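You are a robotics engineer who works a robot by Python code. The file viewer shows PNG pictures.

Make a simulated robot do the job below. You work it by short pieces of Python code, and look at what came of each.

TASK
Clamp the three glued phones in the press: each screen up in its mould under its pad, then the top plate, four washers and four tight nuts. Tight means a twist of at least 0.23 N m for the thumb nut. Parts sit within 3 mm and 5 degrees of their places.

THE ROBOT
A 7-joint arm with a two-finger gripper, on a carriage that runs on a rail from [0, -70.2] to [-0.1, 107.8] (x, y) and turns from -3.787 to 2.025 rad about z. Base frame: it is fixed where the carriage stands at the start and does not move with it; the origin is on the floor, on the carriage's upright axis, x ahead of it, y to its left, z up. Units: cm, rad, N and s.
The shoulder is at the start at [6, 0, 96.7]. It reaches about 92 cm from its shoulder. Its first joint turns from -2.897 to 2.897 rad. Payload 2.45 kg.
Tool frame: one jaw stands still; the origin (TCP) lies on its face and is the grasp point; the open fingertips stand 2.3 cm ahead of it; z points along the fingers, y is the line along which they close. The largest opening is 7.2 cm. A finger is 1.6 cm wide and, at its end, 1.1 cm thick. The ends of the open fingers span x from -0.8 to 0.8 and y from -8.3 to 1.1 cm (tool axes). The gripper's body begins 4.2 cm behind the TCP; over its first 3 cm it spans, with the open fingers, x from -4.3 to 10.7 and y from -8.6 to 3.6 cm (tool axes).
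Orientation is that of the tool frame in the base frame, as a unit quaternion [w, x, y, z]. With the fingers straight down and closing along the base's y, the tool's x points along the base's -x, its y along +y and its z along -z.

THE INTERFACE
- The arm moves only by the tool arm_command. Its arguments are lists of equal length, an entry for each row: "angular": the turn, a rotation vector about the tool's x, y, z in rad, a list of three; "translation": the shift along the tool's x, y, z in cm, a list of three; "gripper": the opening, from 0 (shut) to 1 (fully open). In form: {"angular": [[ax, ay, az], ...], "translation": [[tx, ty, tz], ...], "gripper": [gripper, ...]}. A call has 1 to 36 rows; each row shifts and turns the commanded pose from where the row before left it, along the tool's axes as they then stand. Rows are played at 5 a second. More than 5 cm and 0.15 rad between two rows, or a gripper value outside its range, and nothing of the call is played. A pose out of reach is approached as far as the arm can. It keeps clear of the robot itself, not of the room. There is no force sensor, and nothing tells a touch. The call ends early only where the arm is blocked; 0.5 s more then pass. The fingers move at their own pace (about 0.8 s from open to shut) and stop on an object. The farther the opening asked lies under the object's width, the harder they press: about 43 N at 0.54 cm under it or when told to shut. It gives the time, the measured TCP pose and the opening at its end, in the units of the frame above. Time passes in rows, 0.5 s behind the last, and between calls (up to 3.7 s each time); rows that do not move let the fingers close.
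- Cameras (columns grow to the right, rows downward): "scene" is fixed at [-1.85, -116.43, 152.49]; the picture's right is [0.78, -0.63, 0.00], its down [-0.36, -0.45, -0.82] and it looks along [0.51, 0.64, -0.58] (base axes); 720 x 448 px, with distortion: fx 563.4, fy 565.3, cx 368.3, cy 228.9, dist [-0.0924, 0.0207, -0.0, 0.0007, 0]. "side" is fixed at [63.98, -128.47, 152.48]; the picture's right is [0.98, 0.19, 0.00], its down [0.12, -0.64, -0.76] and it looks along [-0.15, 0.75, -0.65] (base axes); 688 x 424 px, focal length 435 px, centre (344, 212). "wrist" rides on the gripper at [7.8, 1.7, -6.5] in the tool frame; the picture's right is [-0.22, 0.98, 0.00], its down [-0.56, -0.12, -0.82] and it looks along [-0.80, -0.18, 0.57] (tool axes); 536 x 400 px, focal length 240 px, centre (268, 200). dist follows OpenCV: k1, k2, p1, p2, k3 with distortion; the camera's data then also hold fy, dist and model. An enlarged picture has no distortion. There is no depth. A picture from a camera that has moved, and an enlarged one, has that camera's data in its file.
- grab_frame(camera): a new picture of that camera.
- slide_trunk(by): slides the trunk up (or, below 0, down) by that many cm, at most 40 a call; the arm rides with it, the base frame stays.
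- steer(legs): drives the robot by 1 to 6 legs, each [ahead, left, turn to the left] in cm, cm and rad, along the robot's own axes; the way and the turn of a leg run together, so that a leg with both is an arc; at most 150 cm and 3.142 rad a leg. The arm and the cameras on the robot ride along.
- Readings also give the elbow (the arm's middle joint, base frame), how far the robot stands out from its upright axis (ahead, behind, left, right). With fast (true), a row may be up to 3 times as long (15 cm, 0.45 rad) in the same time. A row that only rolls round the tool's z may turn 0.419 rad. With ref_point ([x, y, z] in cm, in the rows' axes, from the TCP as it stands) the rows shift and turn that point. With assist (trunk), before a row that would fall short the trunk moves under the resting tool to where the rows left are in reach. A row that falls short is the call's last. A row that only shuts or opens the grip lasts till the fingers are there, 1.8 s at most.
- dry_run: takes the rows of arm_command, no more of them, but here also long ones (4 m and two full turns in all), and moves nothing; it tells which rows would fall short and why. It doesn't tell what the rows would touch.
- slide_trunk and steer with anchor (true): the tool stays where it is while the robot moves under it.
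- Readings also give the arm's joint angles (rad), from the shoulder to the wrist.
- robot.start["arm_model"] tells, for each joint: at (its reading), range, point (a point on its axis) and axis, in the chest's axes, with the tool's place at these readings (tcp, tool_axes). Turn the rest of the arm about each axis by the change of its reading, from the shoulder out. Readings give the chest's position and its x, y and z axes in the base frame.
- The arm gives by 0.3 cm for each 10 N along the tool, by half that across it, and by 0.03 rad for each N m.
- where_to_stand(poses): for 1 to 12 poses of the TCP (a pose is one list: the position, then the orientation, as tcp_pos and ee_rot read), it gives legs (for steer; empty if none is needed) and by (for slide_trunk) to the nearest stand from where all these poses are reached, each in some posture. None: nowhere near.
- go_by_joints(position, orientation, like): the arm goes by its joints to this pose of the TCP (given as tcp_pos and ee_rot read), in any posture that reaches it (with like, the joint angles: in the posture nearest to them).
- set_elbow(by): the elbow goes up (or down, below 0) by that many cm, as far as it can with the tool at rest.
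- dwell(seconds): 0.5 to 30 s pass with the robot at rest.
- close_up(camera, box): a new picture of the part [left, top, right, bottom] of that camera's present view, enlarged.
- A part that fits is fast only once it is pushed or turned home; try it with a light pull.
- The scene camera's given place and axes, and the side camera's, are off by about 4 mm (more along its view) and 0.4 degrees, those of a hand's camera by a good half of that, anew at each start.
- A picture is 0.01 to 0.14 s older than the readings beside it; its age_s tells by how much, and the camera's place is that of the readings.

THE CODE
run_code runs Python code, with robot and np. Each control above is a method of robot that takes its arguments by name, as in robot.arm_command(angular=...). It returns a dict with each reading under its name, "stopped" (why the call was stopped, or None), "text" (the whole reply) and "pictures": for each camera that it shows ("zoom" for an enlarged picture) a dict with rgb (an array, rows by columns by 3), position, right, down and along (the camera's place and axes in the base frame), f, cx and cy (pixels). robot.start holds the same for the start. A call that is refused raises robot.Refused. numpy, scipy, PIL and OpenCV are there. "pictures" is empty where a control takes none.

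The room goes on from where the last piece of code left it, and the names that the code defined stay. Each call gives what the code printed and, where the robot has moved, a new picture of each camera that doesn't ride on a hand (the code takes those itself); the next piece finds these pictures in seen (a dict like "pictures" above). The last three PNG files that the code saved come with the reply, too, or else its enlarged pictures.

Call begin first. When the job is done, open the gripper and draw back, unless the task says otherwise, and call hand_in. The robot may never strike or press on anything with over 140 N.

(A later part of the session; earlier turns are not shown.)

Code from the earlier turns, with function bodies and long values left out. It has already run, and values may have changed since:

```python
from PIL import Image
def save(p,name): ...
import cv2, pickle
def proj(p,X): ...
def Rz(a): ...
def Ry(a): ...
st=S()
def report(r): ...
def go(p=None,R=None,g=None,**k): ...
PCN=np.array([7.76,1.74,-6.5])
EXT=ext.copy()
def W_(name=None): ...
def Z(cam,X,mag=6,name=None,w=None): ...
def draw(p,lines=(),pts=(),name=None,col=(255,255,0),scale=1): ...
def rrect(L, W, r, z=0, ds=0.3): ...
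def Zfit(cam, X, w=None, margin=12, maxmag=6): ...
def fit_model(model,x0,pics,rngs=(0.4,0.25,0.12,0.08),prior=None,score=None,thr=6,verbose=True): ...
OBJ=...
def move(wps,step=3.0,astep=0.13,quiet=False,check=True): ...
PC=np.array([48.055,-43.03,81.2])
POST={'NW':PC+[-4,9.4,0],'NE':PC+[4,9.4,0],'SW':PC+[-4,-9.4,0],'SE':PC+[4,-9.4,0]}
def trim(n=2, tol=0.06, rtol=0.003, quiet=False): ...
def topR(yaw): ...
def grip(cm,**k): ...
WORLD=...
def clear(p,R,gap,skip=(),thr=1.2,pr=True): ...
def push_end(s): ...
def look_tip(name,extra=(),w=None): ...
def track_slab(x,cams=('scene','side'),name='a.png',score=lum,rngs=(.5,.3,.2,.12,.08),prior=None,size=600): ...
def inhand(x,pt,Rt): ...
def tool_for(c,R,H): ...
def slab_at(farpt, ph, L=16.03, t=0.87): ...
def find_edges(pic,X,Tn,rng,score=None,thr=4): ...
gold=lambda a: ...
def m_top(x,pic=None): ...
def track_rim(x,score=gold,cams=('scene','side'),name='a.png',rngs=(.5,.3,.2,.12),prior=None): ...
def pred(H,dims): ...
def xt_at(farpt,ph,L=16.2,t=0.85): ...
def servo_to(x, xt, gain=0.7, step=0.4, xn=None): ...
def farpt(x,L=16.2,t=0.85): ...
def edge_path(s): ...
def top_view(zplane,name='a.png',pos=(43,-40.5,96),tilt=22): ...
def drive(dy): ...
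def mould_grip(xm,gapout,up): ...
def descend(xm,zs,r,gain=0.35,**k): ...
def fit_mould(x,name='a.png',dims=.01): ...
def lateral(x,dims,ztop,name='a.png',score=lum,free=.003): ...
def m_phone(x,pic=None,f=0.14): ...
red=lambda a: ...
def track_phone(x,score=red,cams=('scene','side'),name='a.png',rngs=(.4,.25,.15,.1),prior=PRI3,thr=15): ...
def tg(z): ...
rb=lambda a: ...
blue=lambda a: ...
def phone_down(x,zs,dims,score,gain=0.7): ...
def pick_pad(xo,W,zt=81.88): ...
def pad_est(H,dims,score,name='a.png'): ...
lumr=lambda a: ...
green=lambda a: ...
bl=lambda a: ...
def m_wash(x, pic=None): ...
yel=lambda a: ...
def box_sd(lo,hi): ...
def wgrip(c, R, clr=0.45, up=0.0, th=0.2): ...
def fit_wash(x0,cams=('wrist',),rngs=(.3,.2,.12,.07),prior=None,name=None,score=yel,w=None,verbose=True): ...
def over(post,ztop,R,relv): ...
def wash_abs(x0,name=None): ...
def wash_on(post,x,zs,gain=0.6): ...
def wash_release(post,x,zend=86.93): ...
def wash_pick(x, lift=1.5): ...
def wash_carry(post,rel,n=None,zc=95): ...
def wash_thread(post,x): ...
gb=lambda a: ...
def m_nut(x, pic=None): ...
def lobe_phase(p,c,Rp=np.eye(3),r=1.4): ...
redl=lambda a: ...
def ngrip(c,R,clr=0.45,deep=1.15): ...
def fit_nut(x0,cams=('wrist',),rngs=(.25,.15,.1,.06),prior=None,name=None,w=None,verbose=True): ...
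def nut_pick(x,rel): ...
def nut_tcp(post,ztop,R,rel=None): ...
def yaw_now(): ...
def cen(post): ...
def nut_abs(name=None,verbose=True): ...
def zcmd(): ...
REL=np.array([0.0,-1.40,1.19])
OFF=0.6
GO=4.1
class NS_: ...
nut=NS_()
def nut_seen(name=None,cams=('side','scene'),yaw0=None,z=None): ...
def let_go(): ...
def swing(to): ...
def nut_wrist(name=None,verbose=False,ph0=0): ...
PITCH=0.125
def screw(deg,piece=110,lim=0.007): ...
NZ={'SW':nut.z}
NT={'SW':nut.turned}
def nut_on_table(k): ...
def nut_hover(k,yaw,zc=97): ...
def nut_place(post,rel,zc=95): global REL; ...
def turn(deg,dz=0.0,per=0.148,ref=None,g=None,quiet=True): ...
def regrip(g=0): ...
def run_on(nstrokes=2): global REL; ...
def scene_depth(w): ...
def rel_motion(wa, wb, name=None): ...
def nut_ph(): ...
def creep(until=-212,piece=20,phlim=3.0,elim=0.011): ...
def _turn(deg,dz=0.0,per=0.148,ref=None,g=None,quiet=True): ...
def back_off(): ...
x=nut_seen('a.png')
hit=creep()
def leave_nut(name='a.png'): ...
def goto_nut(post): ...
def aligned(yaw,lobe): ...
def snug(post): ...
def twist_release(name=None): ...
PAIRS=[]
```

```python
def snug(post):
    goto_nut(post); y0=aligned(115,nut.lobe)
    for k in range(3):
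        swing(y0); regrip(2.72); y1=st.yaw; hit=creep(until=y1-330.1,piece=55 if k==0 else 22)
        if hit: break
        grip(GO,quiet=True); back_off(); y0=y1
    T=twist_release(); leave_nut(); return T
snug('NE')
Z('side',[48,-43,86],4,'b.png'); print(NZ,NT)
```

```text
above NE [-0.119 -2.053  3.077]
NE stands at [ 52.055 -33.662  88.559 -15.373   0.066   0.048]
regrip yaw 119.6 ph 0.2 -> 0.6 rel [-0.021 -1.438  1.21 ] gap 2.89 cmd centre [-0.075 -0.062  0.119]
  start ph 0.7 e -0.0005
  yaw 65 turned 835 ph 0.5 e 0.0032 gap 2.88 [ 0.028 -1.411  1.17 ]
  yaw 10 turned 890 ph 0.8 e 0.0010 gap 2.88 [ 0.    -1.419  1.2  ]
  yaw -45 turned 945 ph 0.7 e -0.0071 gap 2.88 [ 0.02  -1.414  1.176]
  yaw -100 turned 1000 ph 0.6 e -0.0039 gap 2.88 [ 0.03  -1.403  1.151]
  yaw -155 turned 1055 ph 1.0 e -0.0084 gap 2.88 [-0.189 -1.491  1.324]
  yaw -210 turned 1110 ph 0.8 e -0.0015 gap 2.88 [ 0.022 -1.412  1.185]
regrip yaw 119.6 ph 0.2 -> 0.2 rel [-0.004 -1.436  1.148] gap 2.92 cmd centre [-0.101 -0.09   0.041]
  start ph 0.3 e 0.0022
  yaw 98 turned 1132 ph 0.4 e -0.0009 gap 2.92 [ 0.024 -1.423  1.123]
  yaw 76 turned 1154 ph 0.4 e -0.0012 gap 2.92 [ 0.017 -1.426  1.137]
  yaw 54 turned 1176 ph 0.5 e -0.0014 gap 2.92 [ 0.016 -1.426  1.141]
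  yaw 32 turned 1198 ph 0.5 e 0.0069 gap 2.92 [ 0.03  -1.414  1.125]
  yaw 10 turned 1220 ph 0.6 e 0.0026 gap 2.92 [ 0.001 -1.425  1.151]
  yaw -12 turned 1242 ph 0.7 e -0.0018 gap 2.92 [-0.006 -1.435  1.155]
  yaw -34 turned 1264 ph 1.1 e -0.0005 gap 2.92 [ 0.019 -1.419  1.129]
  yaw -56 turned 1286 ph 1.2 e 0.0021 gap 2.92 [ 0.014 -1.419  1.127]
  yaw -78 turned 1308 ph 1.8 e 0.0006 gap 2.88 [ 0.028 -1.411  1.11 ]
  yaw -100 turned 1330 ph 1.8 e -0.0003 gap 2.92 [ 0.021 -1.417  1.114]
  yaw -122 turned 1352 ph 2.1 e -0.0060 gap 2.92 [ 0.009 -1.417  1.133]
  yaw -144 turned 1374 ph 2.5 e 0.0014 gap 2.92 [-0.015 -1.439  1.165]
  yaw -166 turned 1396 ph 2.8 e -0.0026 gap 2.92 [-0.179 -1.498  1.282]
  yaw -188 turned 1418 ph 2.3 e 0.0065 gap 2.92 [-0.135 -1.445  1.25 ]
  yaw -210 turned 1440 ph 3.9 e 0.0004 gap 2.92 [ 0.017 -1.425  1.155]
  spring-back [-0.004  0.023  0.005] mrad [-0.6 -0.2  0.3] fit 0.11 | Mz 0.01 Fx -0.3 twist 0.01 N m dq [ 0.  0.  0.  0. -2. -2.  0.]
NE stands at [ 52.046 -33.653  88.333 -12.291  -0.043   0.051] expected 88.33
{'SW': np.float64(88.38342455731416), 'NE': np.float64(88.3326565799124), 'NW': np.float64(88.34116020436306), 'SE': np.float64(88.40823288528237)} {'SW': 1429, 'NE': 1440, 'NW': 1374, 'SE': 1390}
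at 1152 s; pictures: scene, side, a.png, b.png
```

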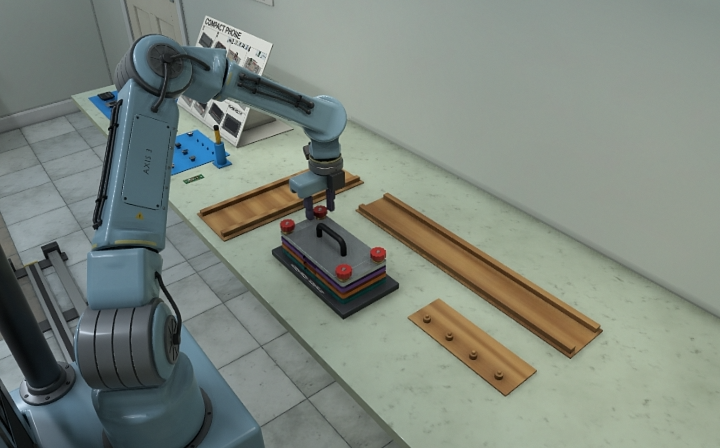

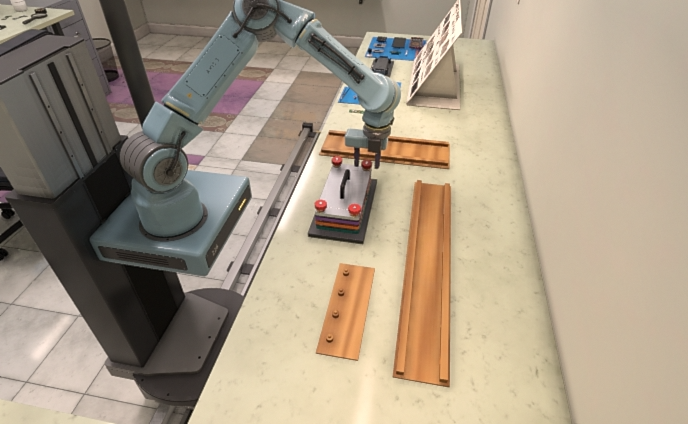

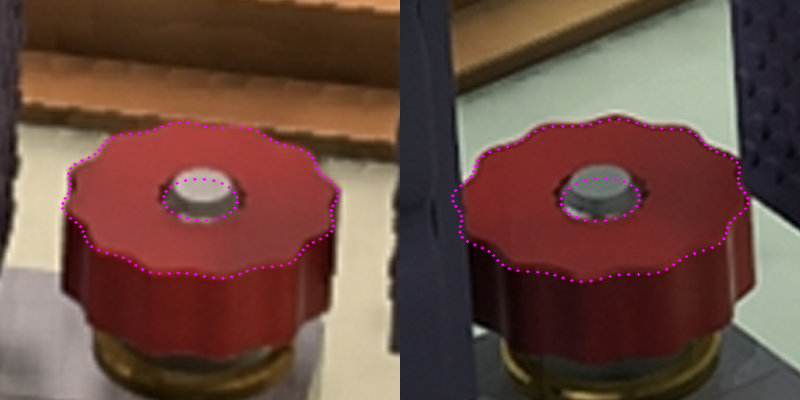

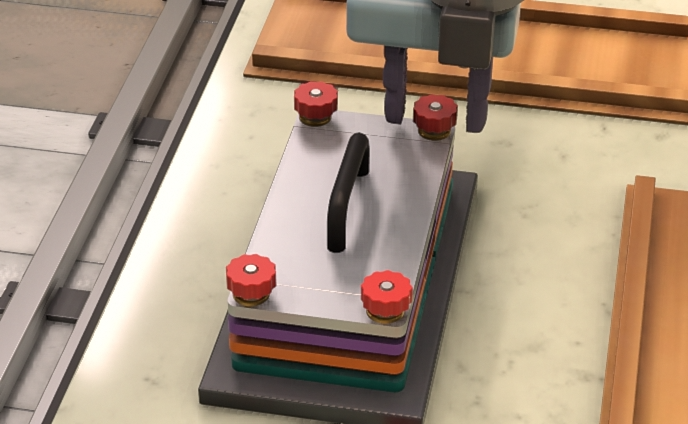

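```python
nut.lobe=-12.3
swing(aligned(100,nut.lobe)); regrip(0)
def turn_probe(deg):
    turn(deg,dz=PITCH*deg/360); nut.z-=PITCH*deg/360; nut.turned+=deg
    ws=[W_()]; ts=[st.last['clock']]
    for s in(0.5,1.0):
        st.last=robot.dwell(seconds=s); ws.append(W_()); ts.append(st.last['clock'])
    ph,rel,e=nut_ph(); print('yaw %.0f turned %.0f ph %.1f e %.4f gap %.2f'%(st.yaw,nut.turned,ph,e[2],st.last['finger_gap']),rel)
    grip(GO,quiet=True); st.last=robot.dwell(seconds=0.5); wb=W_()
    for w,t in zip(ws,ts):
        x,e=rel_motion(w,wb); print('   t',t,np.round(x[:3],3),'mrad',np.round(x[3:]*1000,1),'fit',round(e,2),'twist %.2f'%(x[5]/0.03+x[0]/0.015*0.014))
turn_probe(60)
```

```text
regrip yaw 92.7 ph 1.1 -> 1.0 rel [ 0.065 -1.36   1.042] gap 2.84 cmd centre [-0.029  0.044 -0.056]
yaw 33 turned 1500 ph 1.2 e 0.0003 gap 2.84 [ 0.001 -1.393  1.118]
   t 1160.6 [-0.017  0.055 -0.004] mrad [-1.   0.   2.1] fit 0.12 twist 0.05
   t 1161.1 [-0.013  0.055 -0.003] mrad [-0.9 -0.1 -0.2] fit 0.11 twist -0.02
   t 1162.1 [-0.015  0.054 -0.002] mrad [-0.9 -0.  -0.3] fit 0.11 twist -0.02
at 1163 s; pictures: scene, side, 3737_zoom.png, 3746_zoom.png, 3747_zoom.png
```

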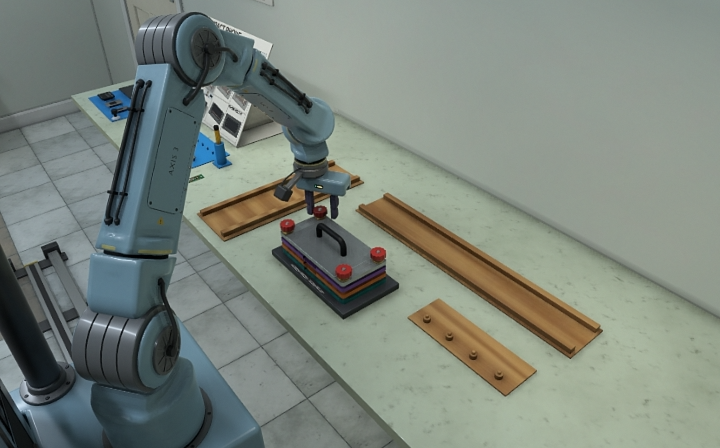

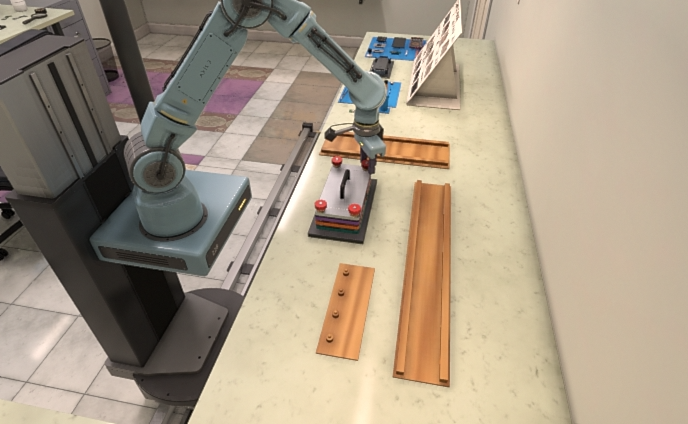

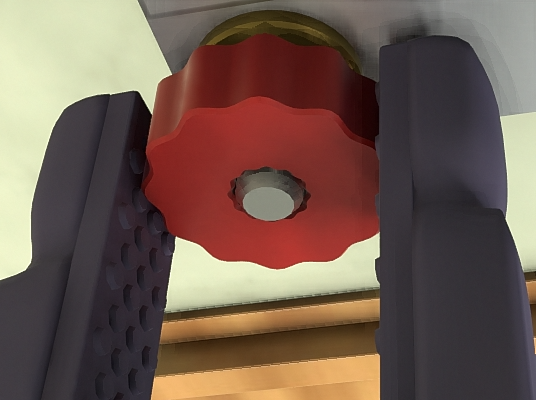

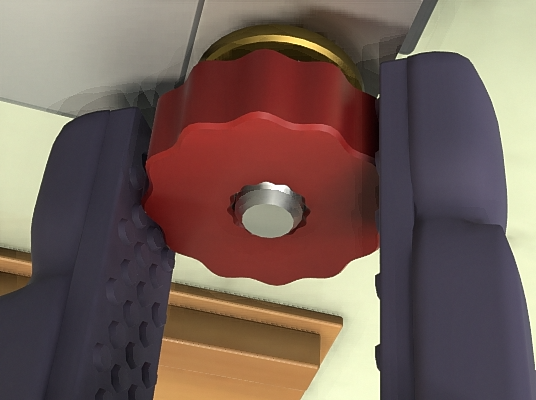

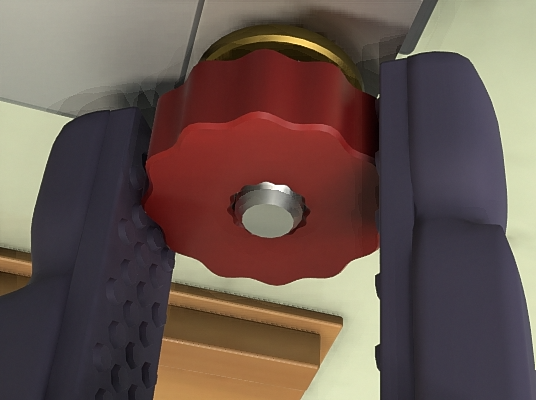

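```python
leave_nut(); go(st.p+[0,0,7],step=1.5,quiet=True)
def corner_pics(name,h=75):
    ims=[]; out={}
    for c in ['scene','side']:
        for k in ['NW','NE','SW','SE']:
            X=np.array([*POST[k][:2],87.0]); p=Z(c,X,6); out[c,k]=p; u,v=proj(p,X)[0].astype(int); a=p['rgb'][max(v-h,0):v+h,max(u-h,0):u+h]
            ims.append(cv2.resize(a,(360,360),interpolation=cv2.INTER_CUBIC))
    Image.fromarray(np.vstack([np.hstack(ims[:4]),np.hstack(ims[4:])])).save(name); return out
CP1=corner_pics('b.png')
for k,z0 in dict(NW=86.82,NE=86.77,SW=86.897,SE=86.85).items():
    def m_front(x,pic=None):
        a0=np.arctan2(*(pic['position']-x[:3])[1::-1]); a=a0+np.linspace(-1.25,1.25,25)
        P=np.stack([1.09*np.cos(a),1.09*np.sin(a),0*a-0.2],1)+x[:3]; return P,np.stack([-np.sin(a),np.cos(a),0*a],1)
    x=fit_model(m_front,[*POST[k][:2],z0],[CP1['scene',k],CP1['side',k]],rngs=(.15,.1,.06),prior=[.1,.1,1],score=yel,verbose=False); print(k,x[:2]-POST[k][:2],x[2],'was',z0,'nut',round(NZ[k],3),'diff',round(NZ[k]-x[2],3))
```

```text
NE stands at [ 52.046 -33.669  88.325 -11.767  -0.046  -0.001] expected 88.312
NW [-0.068  0.017] 86.6807111763509 was 86.82 nut 88.341 diff 1.66
NE [-0.027  0.002] 86.65671002423929 was 86.77 nut 88.325 diff 1.668
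SW [-0.052 -0.034] 86.74961940151717 was 86.897 nut 88.383 diff 1.634
SE [-0.055 -0.042] 86.7350833043099 was 86.85 nut 88.408 diff 1.673
at 1169 s; pictures: scene, side, a.png, b.png
```

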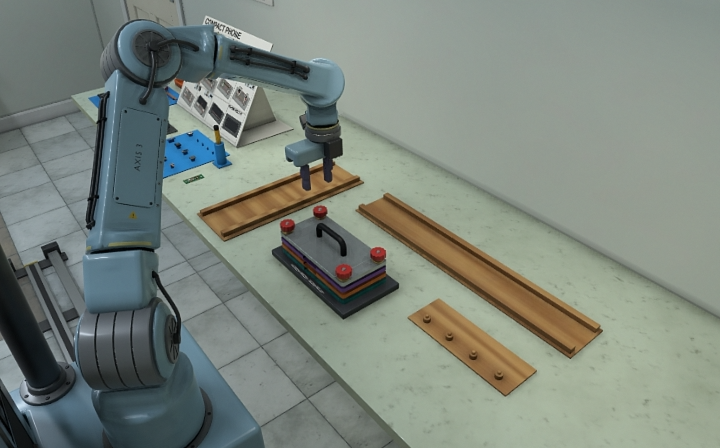

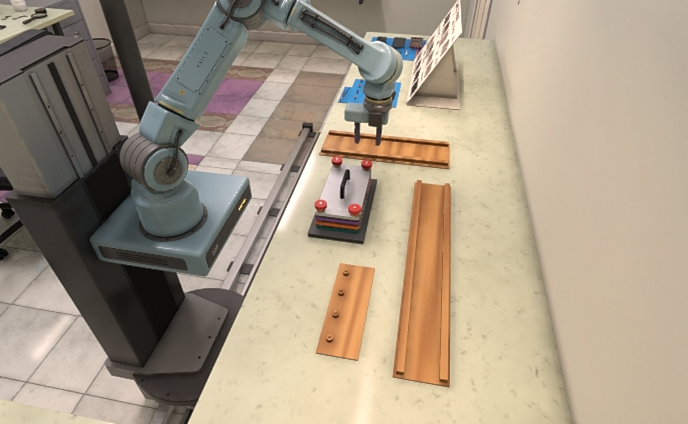

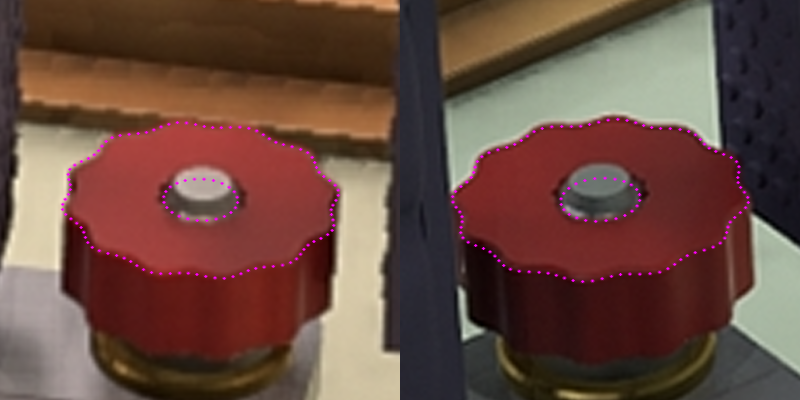

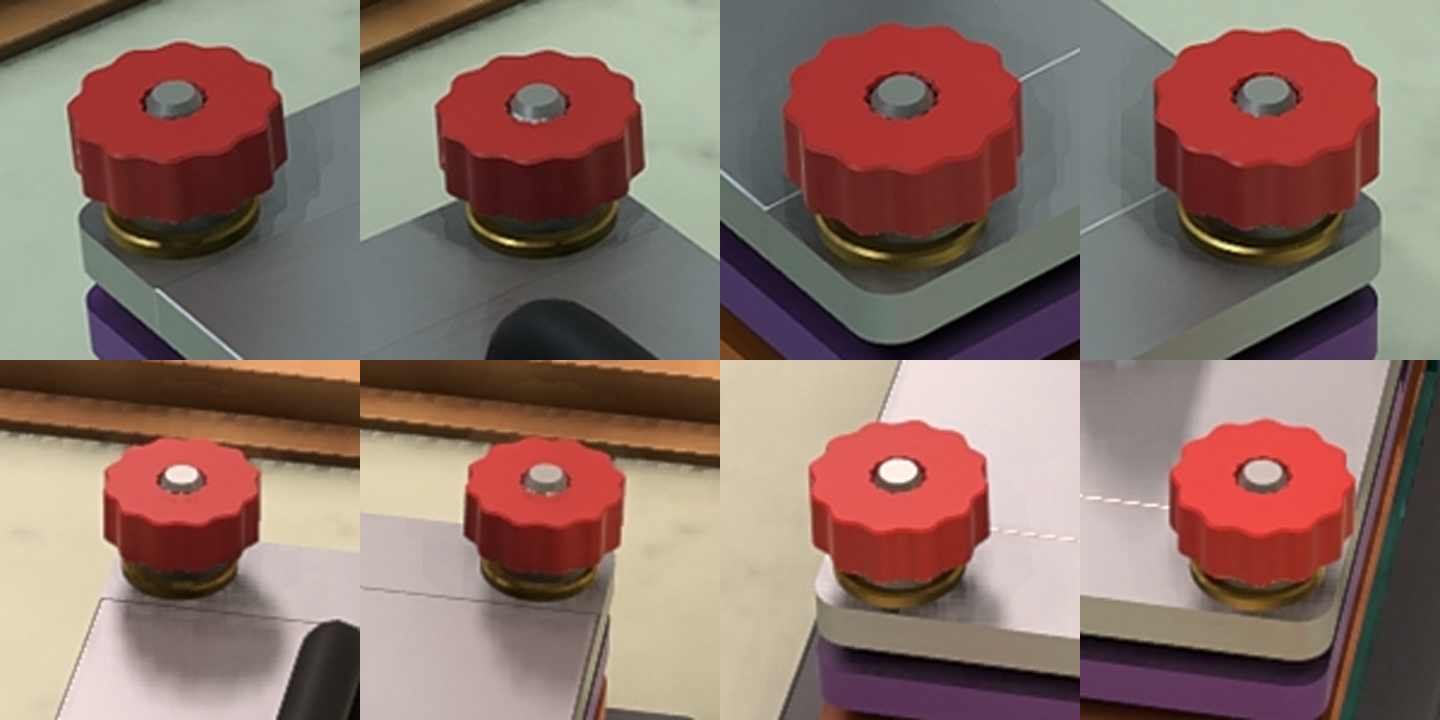

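```python
LOG=[]
def turn_probe(deg,dw=(0.5,)):
    ph0,_,e0=nut_ph()
    turn(deg,dz=PITCH*deg/360); nut.z-=PITCH*deg/360; nut.turned+=deg
    ws=[W_()]; ts=[st.last['clock']]; g=st.last['finger_gap']
    for s in dw:
        st.last=robot.dwell(seconds=s); ws.append(W_()); ts.append(st.last['clock'])
    ph,rel,e=nut_ph(); print('%s yaw %.0f turned %.0f ph %.1f->%.1f e %.4f->%.4f gap %.2f'%(nut.post,st.yaw,nut.turned,ph0,ph,e0[2],e[2],g),rel)
    grip(GO,quiet=True); st.last=robot.dwell(seconds=0.5); wb=W_(); Ts=[]
    for w,t in zip(ws,ts):
        x,e=rel_motion(w,wb); T=x[5]/0.03+x[0]/0.015*0.014; Ts.append(round(T,2)); print('   t',t,'age',w.get('age_s'),np.round(x[:3],3),'mrad',np.round(x[3:]*1000,1),'fit',round(e,2),'twist %.2f'%T)
    LOG.append((nut.post,nut.turned,round(ph-ph0,1),Ts)); return Ts
def tighten(post,deg,g=0):
    goto_nut(post); swing(aligned(-70+deg,nut.lobe)); regrip(g); Ts=turn_probe(deg); leave_nut(); return Ts
for k,d in(('SW',120),('NW',150),('SE',150)): tighten(k,d)
print(LOG)
```

```text
above SW [-0.137 -2.098  3.111]
SW stands at [ 44.072 -52.474  88.389   0.973  -0.163  -0.199]
regrip yaw 46.0 ph -0.1 -> 0.3 rel [-0.036 -1.419  1.133] gap 2.86 cmd centre [-0.215 -0.051  0.065]
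SW yaw -74 turned 1549 ph 0.2->-12.9 e -0.0052->0.0046 gap 2.86 [-0.167 -1.397  1.122]
   t 1183.9 age 0.017 [ 0.006  0.063 -0.085] mrad [-1.5 -0.8 12.8] fit 0.25 twist 0.43
   t 1185.1 age 0.04 [ 0.01   0.066 -0.083] mrad [-1.4 -0.7 10.5] fit 0.24 twist 0.36
SW stands at [ 44.057 -52.471  88.369 -10.966  -0.139  -0.318] expected 88.347
above NW [-0.1   -2.013  3.136]
NW stands at [ 44.04  -33.68   88.366  -5.688  -0.108   0.004]
regrip yaw 69.3 ph -0.0 -> -0.1 rel [ 0.162 -1.39   1.19 ] gap 2.85 cmd centre [-0.057 -0.071 -0.016]
NW yaw -81 turned 1524 ph -0.0->-9.8 e 0.0030->0.0060 gap 2.85 [-0.063 -1.37   1.133]
   t 1213.3 age 0.015 [-0.008  0.058  0.09 ] mrad [-0.5  1.5  0.9] fit 0.2 twist 0.02
   t 1213.8 age 0.028 [-0.01   0.061  0.09 ] mrad [-0.7  0.1  0.4] fit 0.15 twist 0.00
NW stands at [ 44.042 -33.671  88.341 -14.662  -0.272  -0.052] expected 88.314
above SE [-0.005 -2.069  3.037]
SE stands at [ 52.051 -52.512  88.406   7.196  -0.411   0.016]
regrip yaw 82.2 ph 0.6 -> 0.7 rel [-0.05  -1.389  1.058] gap 2.85 cmd centre [-0.085 -0.021  0.069]
SE yaw -68 turned 1540 ph 0.7->-11.5 e -0.0019->0.0063 gap 2.85 [ 0.096 -1.389  1.097]
   t 1234.5 age 0.017 [ 0.083  0.054 -0.017] mrad [-2.7 -1.3 11.2] fit 0.19 twist 0.45
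   t 1235.2 age 0.021 [ 0.084  0.05  -0.018] mrad [-3.3 -0.8 10.7] fit 0.19 twist 0.43
SE stands at [ 52.055 -52.516  88.372  -4.153  -0.336   0.018] expected 88.354
[('SW', 1549, np.float64(-13.2), [np.float64(0.43), np.float64(0.36)]), ('NW', 1524, np.float64(-9.7), [np.float64(0.02), np.float64(0.0)]), ('SE', 1540, np.float64(-12.2), [np.float64(0.45), np.float64(0.43)])]
at 1240 s; pictures: scene, side, a.png
```

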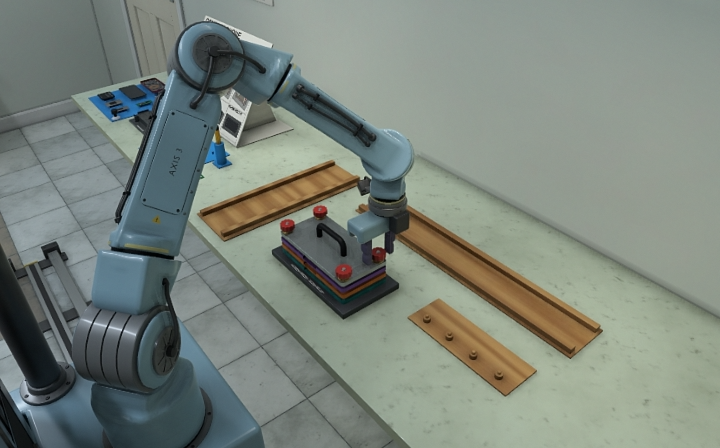

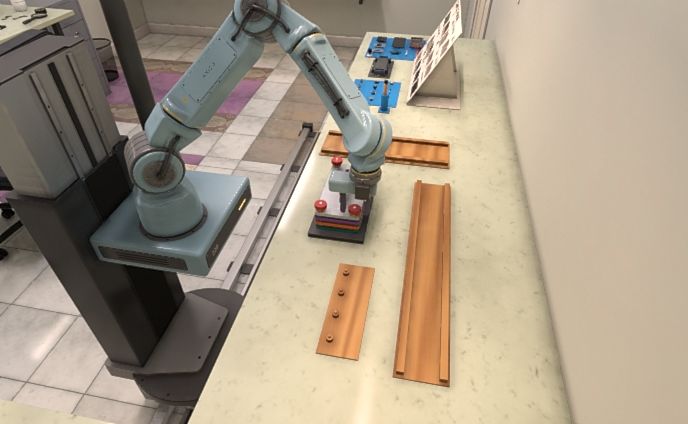

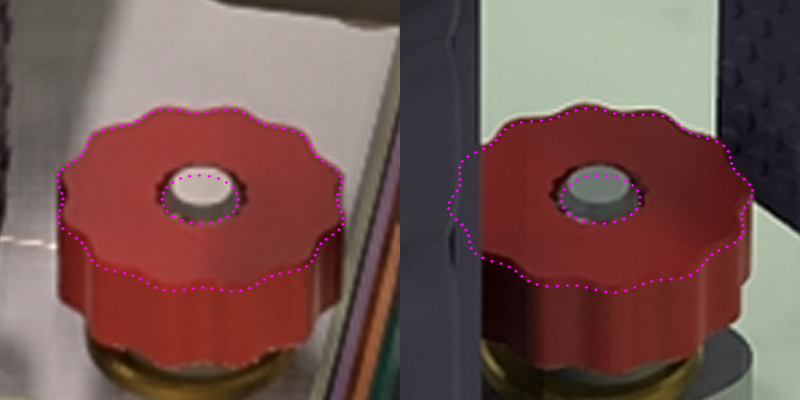

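```python
def probe_steps(post,step=10,nmax=8):
    goto_nut(post); swing(aligned(-45,nut.lobe)); regrip(0)
    ph0,_,e0=nut_ph(); php=ph0
    for i in range(nmax):
        turn(step); ph,rel,e=nut_ph(); slip=(ph-php+10)%30-10; php=ph; nut.turned+=step-slip; nut.z-=PITCH*(step-slip)/360
        print('  yaw %.0f slip %.1f of %d  e %.4f (start %.4f) gap %.2f'%(st.yaw,slip,step,e[2],e0[2],st.last['finger_gap']),rel)
        if slip>0.6*step: break
    wa=W_(); grip(GO,quiet=True); st.last=robot.dwell(seconds=0.5); wb=W_()
    x,e=rel_motion(wa,wb); T=x[5]/0.03+x[0]/0.015*0.014; print('  spring-back',np.round(x[:3],3),'mrad',np.round(x[3:]*1000,1),'fit',round(e,2),'twist %.2f'%T)
    LOG.append((post,round(nut.turned),'final',round(T,2))); leave_nut(); return T
probe_steps('NE')
```

```text
above NE [-0.075 -1.952  3.133]
NE stands at [ 52.041 -33.649  88.31  -11.899   0.021   0.066]
regrip yaw -56.9 ph 0.9 -> 0.9 rel [ 0.069 -1.392  1.146] gap 2.83 cmd centre [ 0.022 -0.001  0.003]
  yaw -67 slip 0.1 of 10  e 0.0057 (start 0.0004) gap 2.83 [ 0.092 -1.377  1.116]
  yaw -77 slip 0.3 of 10  e 0.0048 (start 0.0004) gap 2.83 [ 0.085 -1.384  1.124]
  yaw -87 slip -0.3 of 10  e 0.0028 (start 0.0004) gap 2.83 [ 0.093 -1.383  1.119]
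  yaw -97 slip 4.5 of 10  e 0.0101 (start 0.0004) gap 2.90 [ 0.095 -1.396  1.124]
  yaw -107 slip 10.2 of 10  e 0.0082 (start 0.0004) gap 2.86 [ 0.086 -1.384  1.132]
  spring-back [ 0.043  0.051 -0.017] mrad [-0.8  0.7  8.9] fit 0.22 twist 0.34
NE stands at [ 52.04  -33.653  88.299  13.646   0.007   0.02 ] expected 88.297
at 1256 s; pictures: scene, side, a.png
```

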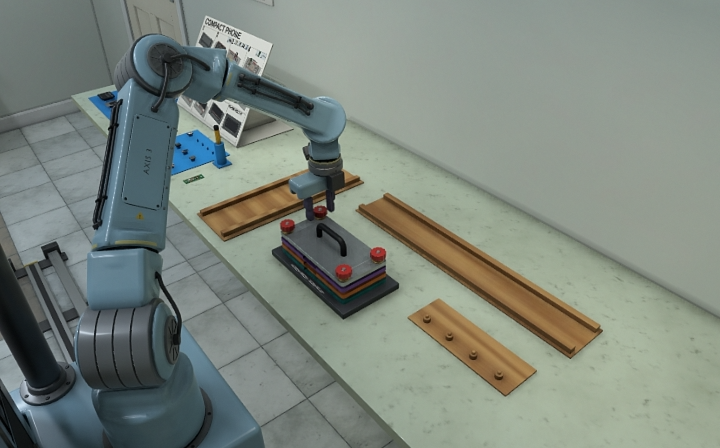

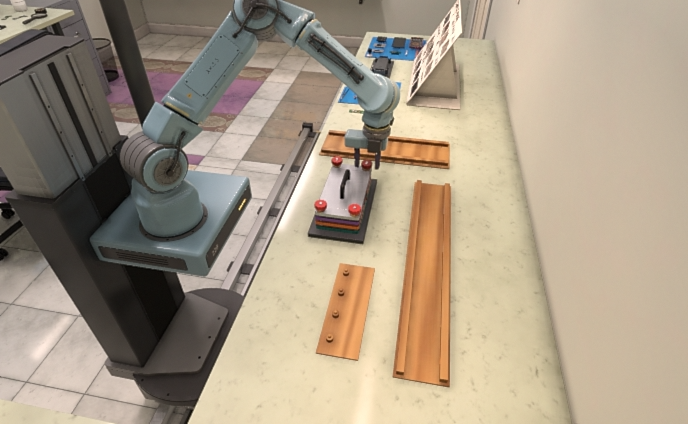

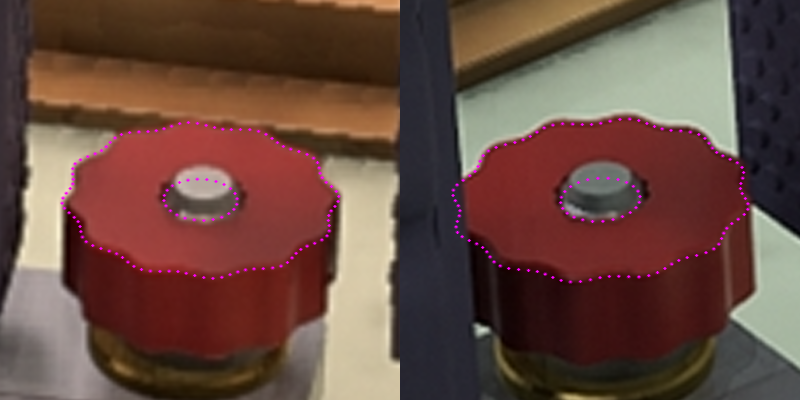

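```python
for k in('SW','NW','SE'): probe_steps(k)
print(LOG)
```

```text
above SW [-0.18  -2.151  3.118]
SW stands at [ 44.057 -52.474  88.374 -10.783  -0.158  -0.234]
regrip yaw -55.8 ph -0.0 -> -0.4 rel [ 0.123 -1.369  1.067] gap 2.84 cmd centre [-0.089 -0.12   0.034]
  yaw -66 slip 8.0 of 10  e 0.0114 (start -0.0024) gap 2.84 [ 0.035 -1.388  1.134]
  spring-back [ 0.004  0.073 -0.005] mrad [-0.5  0.5  9.5] fit 0.27 twist 0.32
SW stands at [ 44.052 -52.467  88.373 -12.635  -0.187  -0.272] expected 88.373
above NW [-0.038 -2.044  3.206]
NW stands at [ 44.041 -33.65   88.322 -14.854  -0.132   0.162]
regrip yaw -59.9 ph 0.0 -> -0.2 rel [ 0.018 -1.407  1.231] gap 2.84 cmd centre [ 0.051 -0.037 -0.008]
  yaw -70 slip 8.7 of 10  e 0.0207 (start 0.0012) gap 2.84 [ 0.162 -1.366  1.154]
  spring-back [0.053 0.08  0.006] mrad [-0.2 -0.3 16.9] fit 0.18 twist 0.61
NW stands at [ 44.047 -33.717  88.371 -15.089  -0.186  -0.113] expected 88.322
above SE [-0.041 -2.058  3.134]
SE stands at [ 52.054 -52.512  88.366  -3.788  -0.333  -0.026]
regrip yaw -48.8 ph 0.1 -> 0.0 rel [-0.087 -1.416  1.224] gap 2.84 cmd centre [-0.08  -0.101  0.028]
  yaw -59 slip 9.5 of 10  e 0.0094 (start 0.0002) gap 2.87 [-0.02  -1.387  1.153]
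  spring-back [-0.051  0.114 -0.001] mrad [-0.2 -0.6 12.1] fit 0.23 twist 0.36
SE stands at [ 52.055 -52.514  88.368  -4.103  -0.334  -0.016] expected 88.366
[('SW', 1549, np.float64(-13.2), [np.float64(0.43), np.float64(0.36)]), ('NW', 1524, np.float64(-9.7), [np.float64(0.02), np.float64(0.0)]), ('SE', 1540, np.float64(-12.2), [np.float64(0.45), np.float64(0.43)]), ('NE', 1535, 'final', np.float64(0.34)), ('SW', 1551, 'final', np.float64(0.32)), ('NW', 1525, 'final', np.float64(0.61)), ('SE', 1541, 'final', np.float64(0.36))]
at 1297 s; pictures: scene, side, a.png
```

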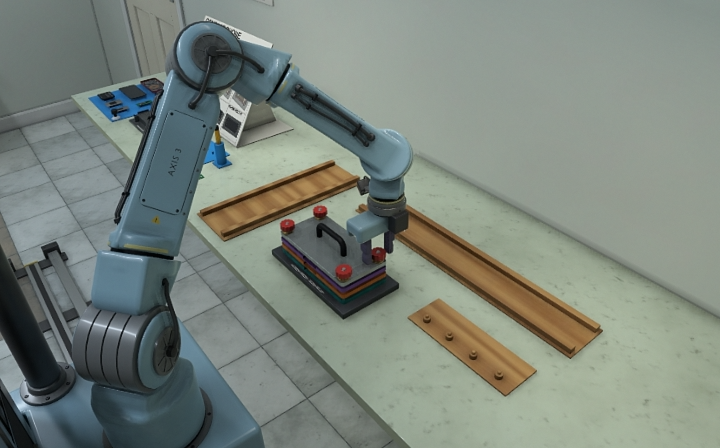

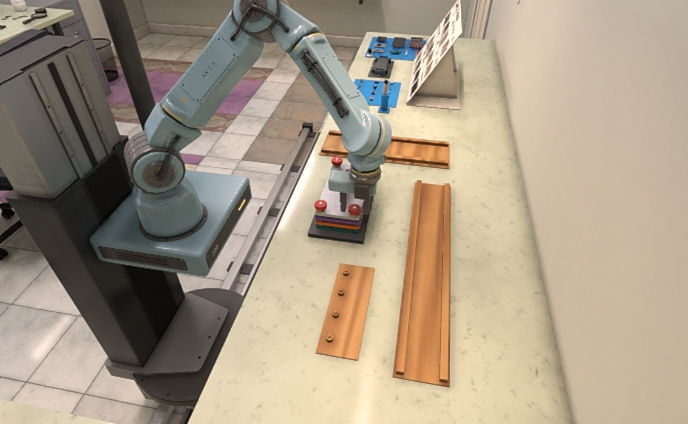

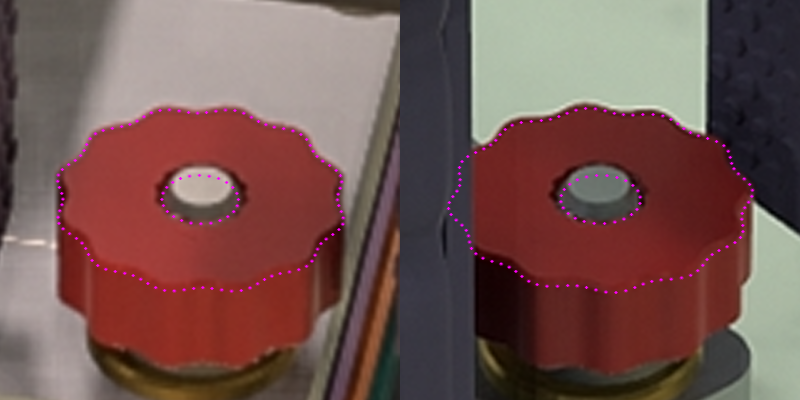

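```python
probe_steps('NE')
go(st.p+[0,0,8],g=1,step=1.5,quiet=True)
CP2=corner_pics('a.png')
go([42.5,-43,98],topR(0),step=2.5); st.yaw=0
w=W_(); z=Zfit('wrist',np.array([[PC[0]+a,PC[1]+b,c] for a in(-6.8,6.8) for b in(-12.5,12.5) for c in(80,89)]),w); save(z,'b.png')
Z('scene',[48,-43,85],4,'c.png');
```

```text
above NE [-0.02  -1.976  3.303]
NE stands at [ 52.051 -33.629  88.281  13.917   0.078   0.035]
regrip yaw -31.1 ph 0.4 -> 0.7 rel [-0.035 -1.407  1.165] gap 2.84 cmd centre [-0.045 -0.001 -0.015]
  yaw -41 slip 9.0 of 10  e 0.0108 (start -0.0010) gap 2.84 [ 0.03  -1.4    1.146]
  spring-back [ 0.     0.015 -0.09 ] mrad [-3.  -1.6 13.3] fit 0.22 twist 0.44
NE stands at [ 52.048 -33.656  88.298  13.658   0.023   0.021] expected 88.281
t=1316 tcp [ 42.43 -42.97  97.86] err [-0.07  0.03 -0.14] rot err [-0.     0.    -0.004] gap 7.22 q [-0.9   0.26 -0.68  2.12 -0.04  0.97 -0.18] stop None
at 1316 s; pictures: scene, side, a.png, b.png, c.png
```

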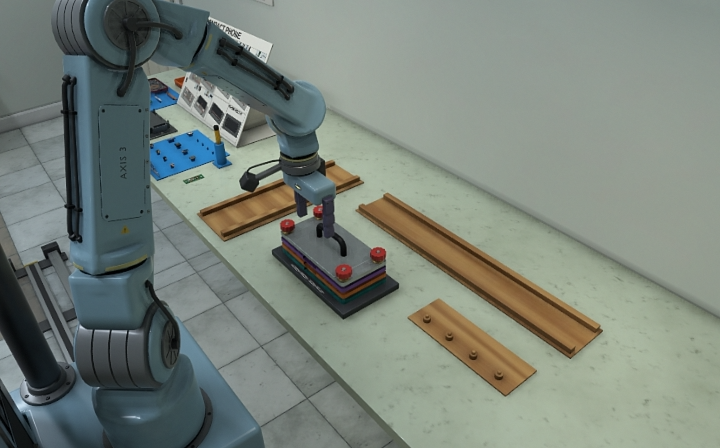

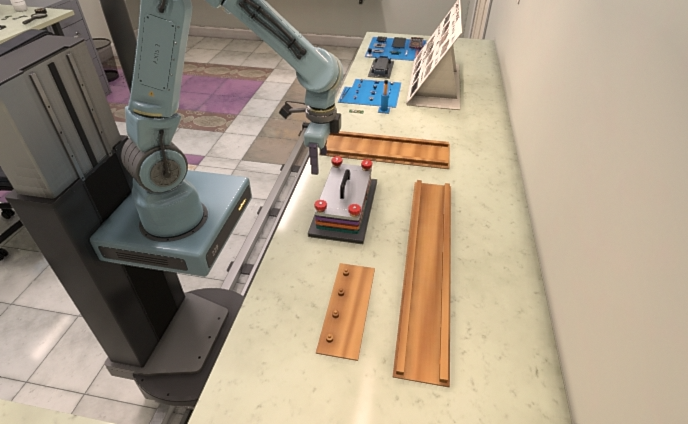

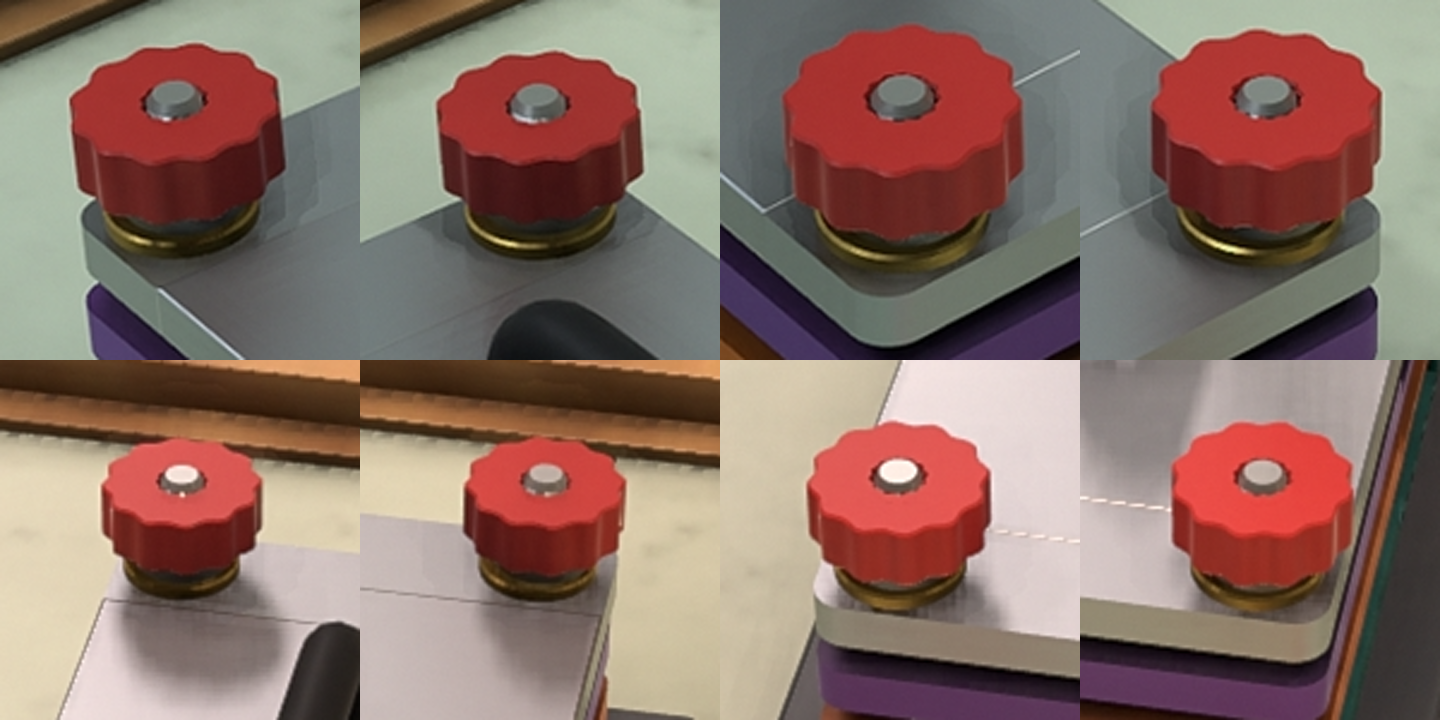

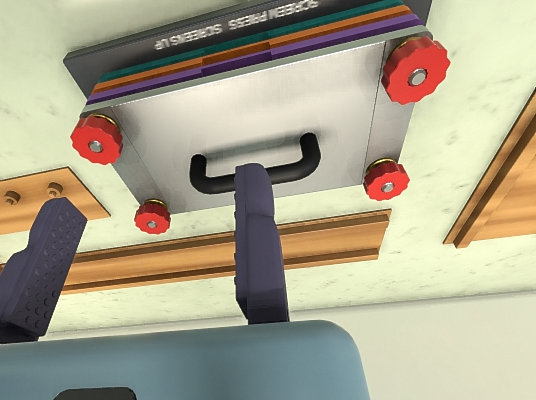

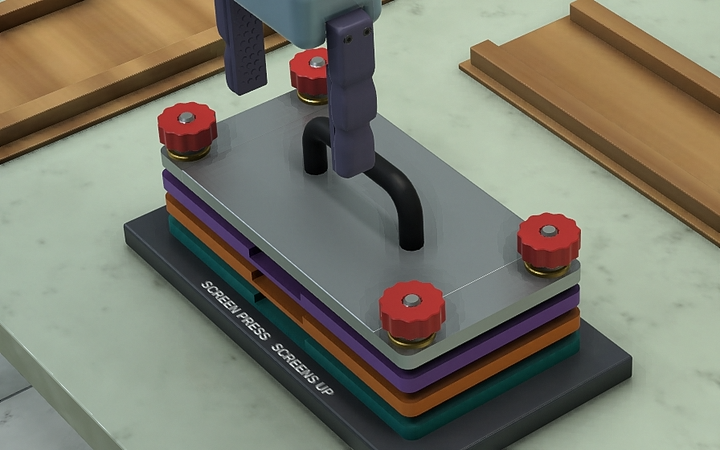

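```python
for k,v in OBJ.items(): print(k,v)
WORLD['nSE']=box_sd([POST['SE'][0]-1.5,POST['SE'][1]-1.5,86.6],[POST['SE'][0]+1.5,POST['SE'][1]+1.5,88.7])
def low_pose(camp,yaw,tilt=38):
    R=topR(yaw)@Ry(-tilt)
    return np.array(camp)-R@(PCN+EXT[:3]),R
for camp,yaw in(([46,-76,85.6],65),([37,-66,85.6],35),([62,-66,85.8],95)):
    p,R=low_pose(camp,yaw); print(p,R[:,2]); clear(p,R,7.2,thr=3)
```

```text
big [ 48.046 -43.027  82.42    0.02   -0.162   0.24   16.08    7.598   0.98    0.87 ]
small [ 48.007 -43.09   85.357   0.034  -0.058  -0.034  13.318   6.287   1.022   0.8  ]
mid [ 48.016 -43.019  83.928   0.053  -0.033  -0.53   14.72    6.999   1.      0.8  ]
pad_t [ 48.1  -43.08  82.82   0.     0.     0.    15.8    7.28   0.97   0.4 ]
pad_p [ 47.937 -43.096  85.788   0.487  -0.037   0.034  13.      6.002   0.95    0.4  ]
pad_o [ 48.019 -42.943  84.338   0.16   -0.028   0.042  14.401   6.701   0.94    0.4  ]
mt [ 48.047 -43.1    82.113   0.062   0.13    0.005  21.139  10.633  16.21    7.794   0.614]
mo [ 48.084 -43.047  83.658  -0.021  -0.025   0.088  21.2    10.609  14.883   7.199   0.531]
mp [ 48.055 -43.046  85.161   0.123  -0.086   0.155  21.2    10.606  13.487   6.499   0.439]
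[ 51.899 -67.414  85.446] [ 0.26   0.558 -0.788]
[(1.09, 'fixed', 'pegs'), (2.77, 'moving', 'pegs')]
[ 46.402 -61.514  85.446] [ 0.504  0.353 -0.788]
[(1.09, 'moving', 'pegs')]
[ 62.816 -55.615  85.646] [-0.054  0.613 -0.788]
[(2.97, 'moving', 'floor')]
at 1316 s; pictures: none, as the robot has not moved
```

```python
def pad_lines(dz={'pad_t':-0.04,'pad_o':-0.08,'pad_p':-0.12}):
    Ls=[]
    for k in('pad_t','pad_o','pad_p'):
        x=OBJ[k]; P,_=rrect(x[6],x[7],x[8]); P=P@Rz(x[3]).T+[PC[0],PC[1],x[2]+dz[k]-0.3]; Ls.append(P)
    return Ls
def low_look(camp,yaw,name):
    p,R=low_pose(camp,yaw); cl=clear(p,R,0,thr=2); assert not cl or cl[0][0]>0.7
    move([([st.p[0],st.p[1],99],None,0,2),([p[0],p[1],99],R,0,2.5),(p+[0,0,3],None,None,2),(p,None,None,0.8)]); trim(1)
    w=W_(); z=Zfit('wrist',np.array([[PC[0]+a,PC[1]+b,c] for a in(-5.3,5.3) for b in(-10.6,10.6) for c in(81,87)]),w,margin=2)
    g=(255*(z['rgb']/255.)**0.6).astype(np.uint8); q=dict(z); q['rgb']=g
    pts=[]
    for P in pad_lines():
        uv=proj(z,P); pts+=[P[uv[:,0].argmin()],P[uv[:,0].argmax()]]
    draw(q,[],pts,name=name,scale=2.5); return z
zS=low_look([45,-77,85.4],65,'a.png')
```

```text
[(0.89, 'moving', 'pegs'), (1.06, 'fixed', 'pegs')]
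t=1321 tcp [ 50.68 -68.47  85.22] err [-0.219 -0.056 -0.026] rot err [-0.001  0.005 -0.007] gap 0.03 q [ 0.34  0.68 -0.26  2.    0.79  1.13 -2.86] stop None
trim 0 err [-0.118 -0.097 -0.   ] rot [ 0.001 -0.006  0.001]
at 1321 s; pictures: scene, side, a.png
```

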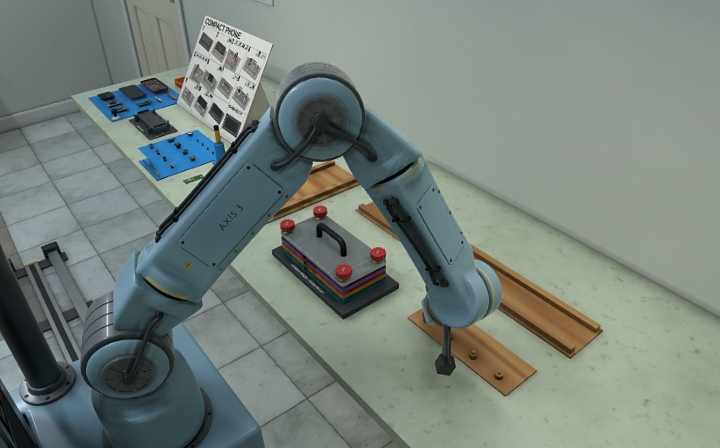

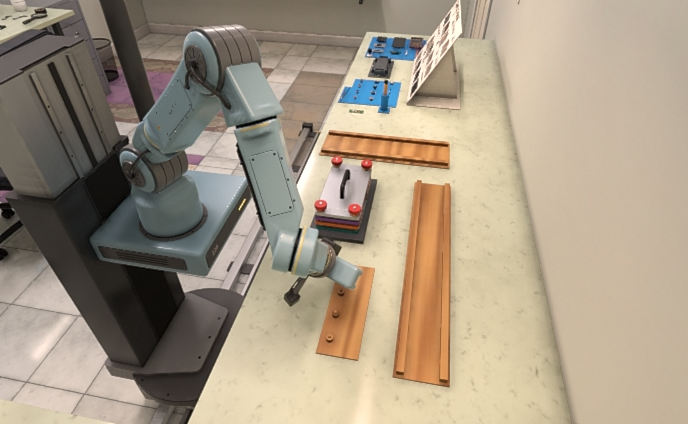

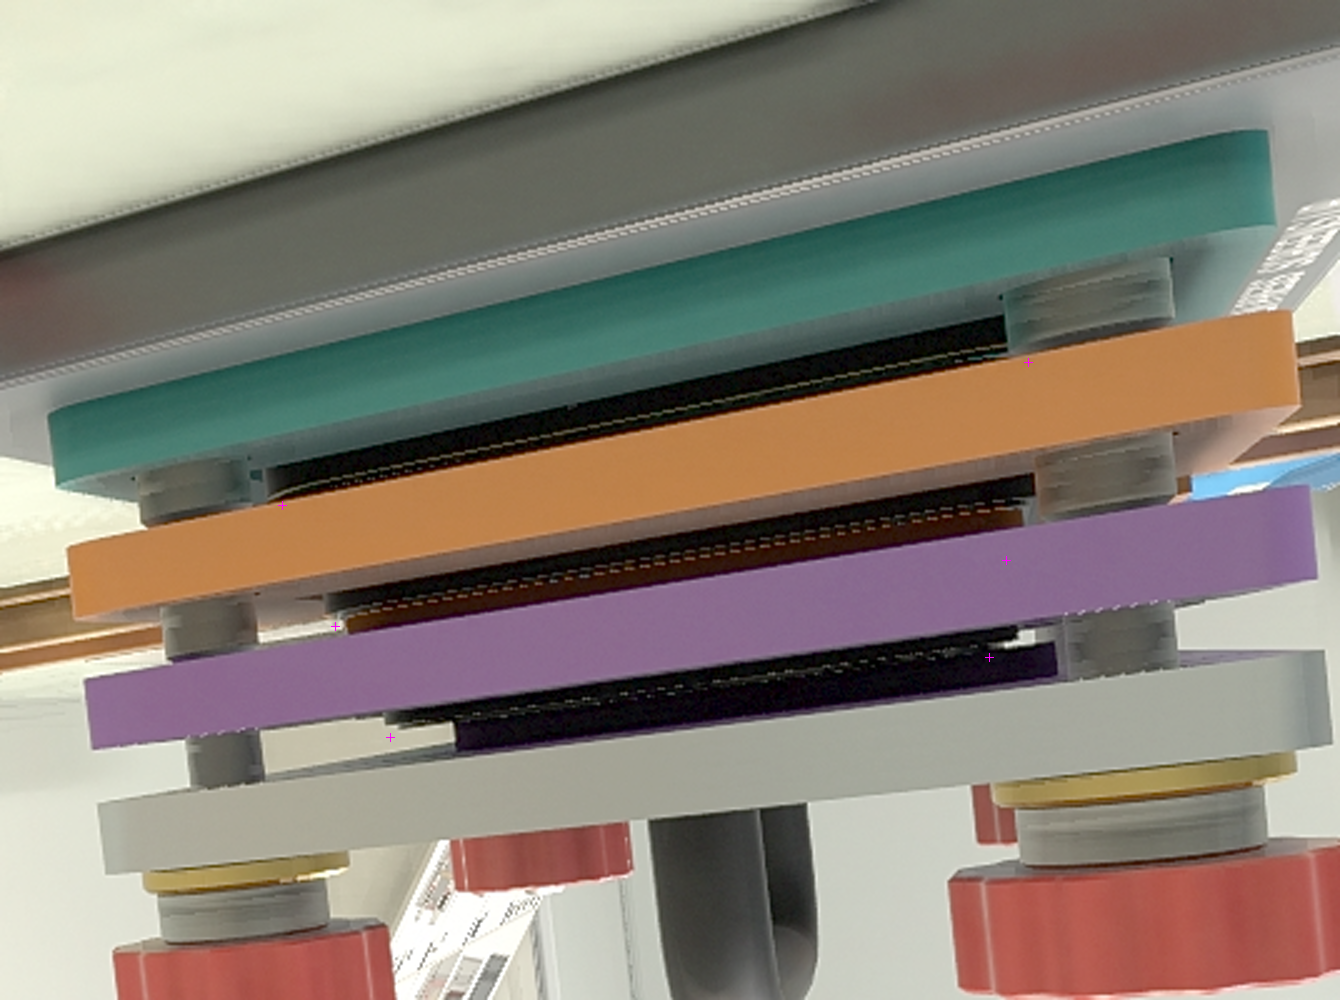

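```python
import os,glob
fs=sorted(glob.glob('*')); print(len(fs),fs[:12],fs[-30:]); print(os.getcwd())
def gap_zoom():
    w=W_(); return Zfit('wrist',np.array([[PC[0]+a,PC[1]-7,c] for a in(-4.5,4.5) for c in(82,86.5)]),w,margin=2)
z1=gap_zoom(); st.last=robot.dwell(seconds=30); z2=gap_zoom()
G=lambda z:(255*(z['rgb']/255.)**0.6).astype(np.uint8)
Image.fromarray(cv2.resize(np.vstack([G(z1),G(z2)]),None,fx=1.8,fy=1.8,interpolation=cv2.INTER_CUBIC)).save('a.png')
```

```text
8 ['a.png', 'b.png', 'c.png', 'now.json', 'pics', 'printed.txt', 'w0.png', 'w1.png'] ['a.png', 'b.png', 'c.png', 'now.json', 'pics', 'printed.txt', 'w0.png', 'w1.png']
/workdir/runs/start0
at 1351 s; pictures: scene, side, a.png
```

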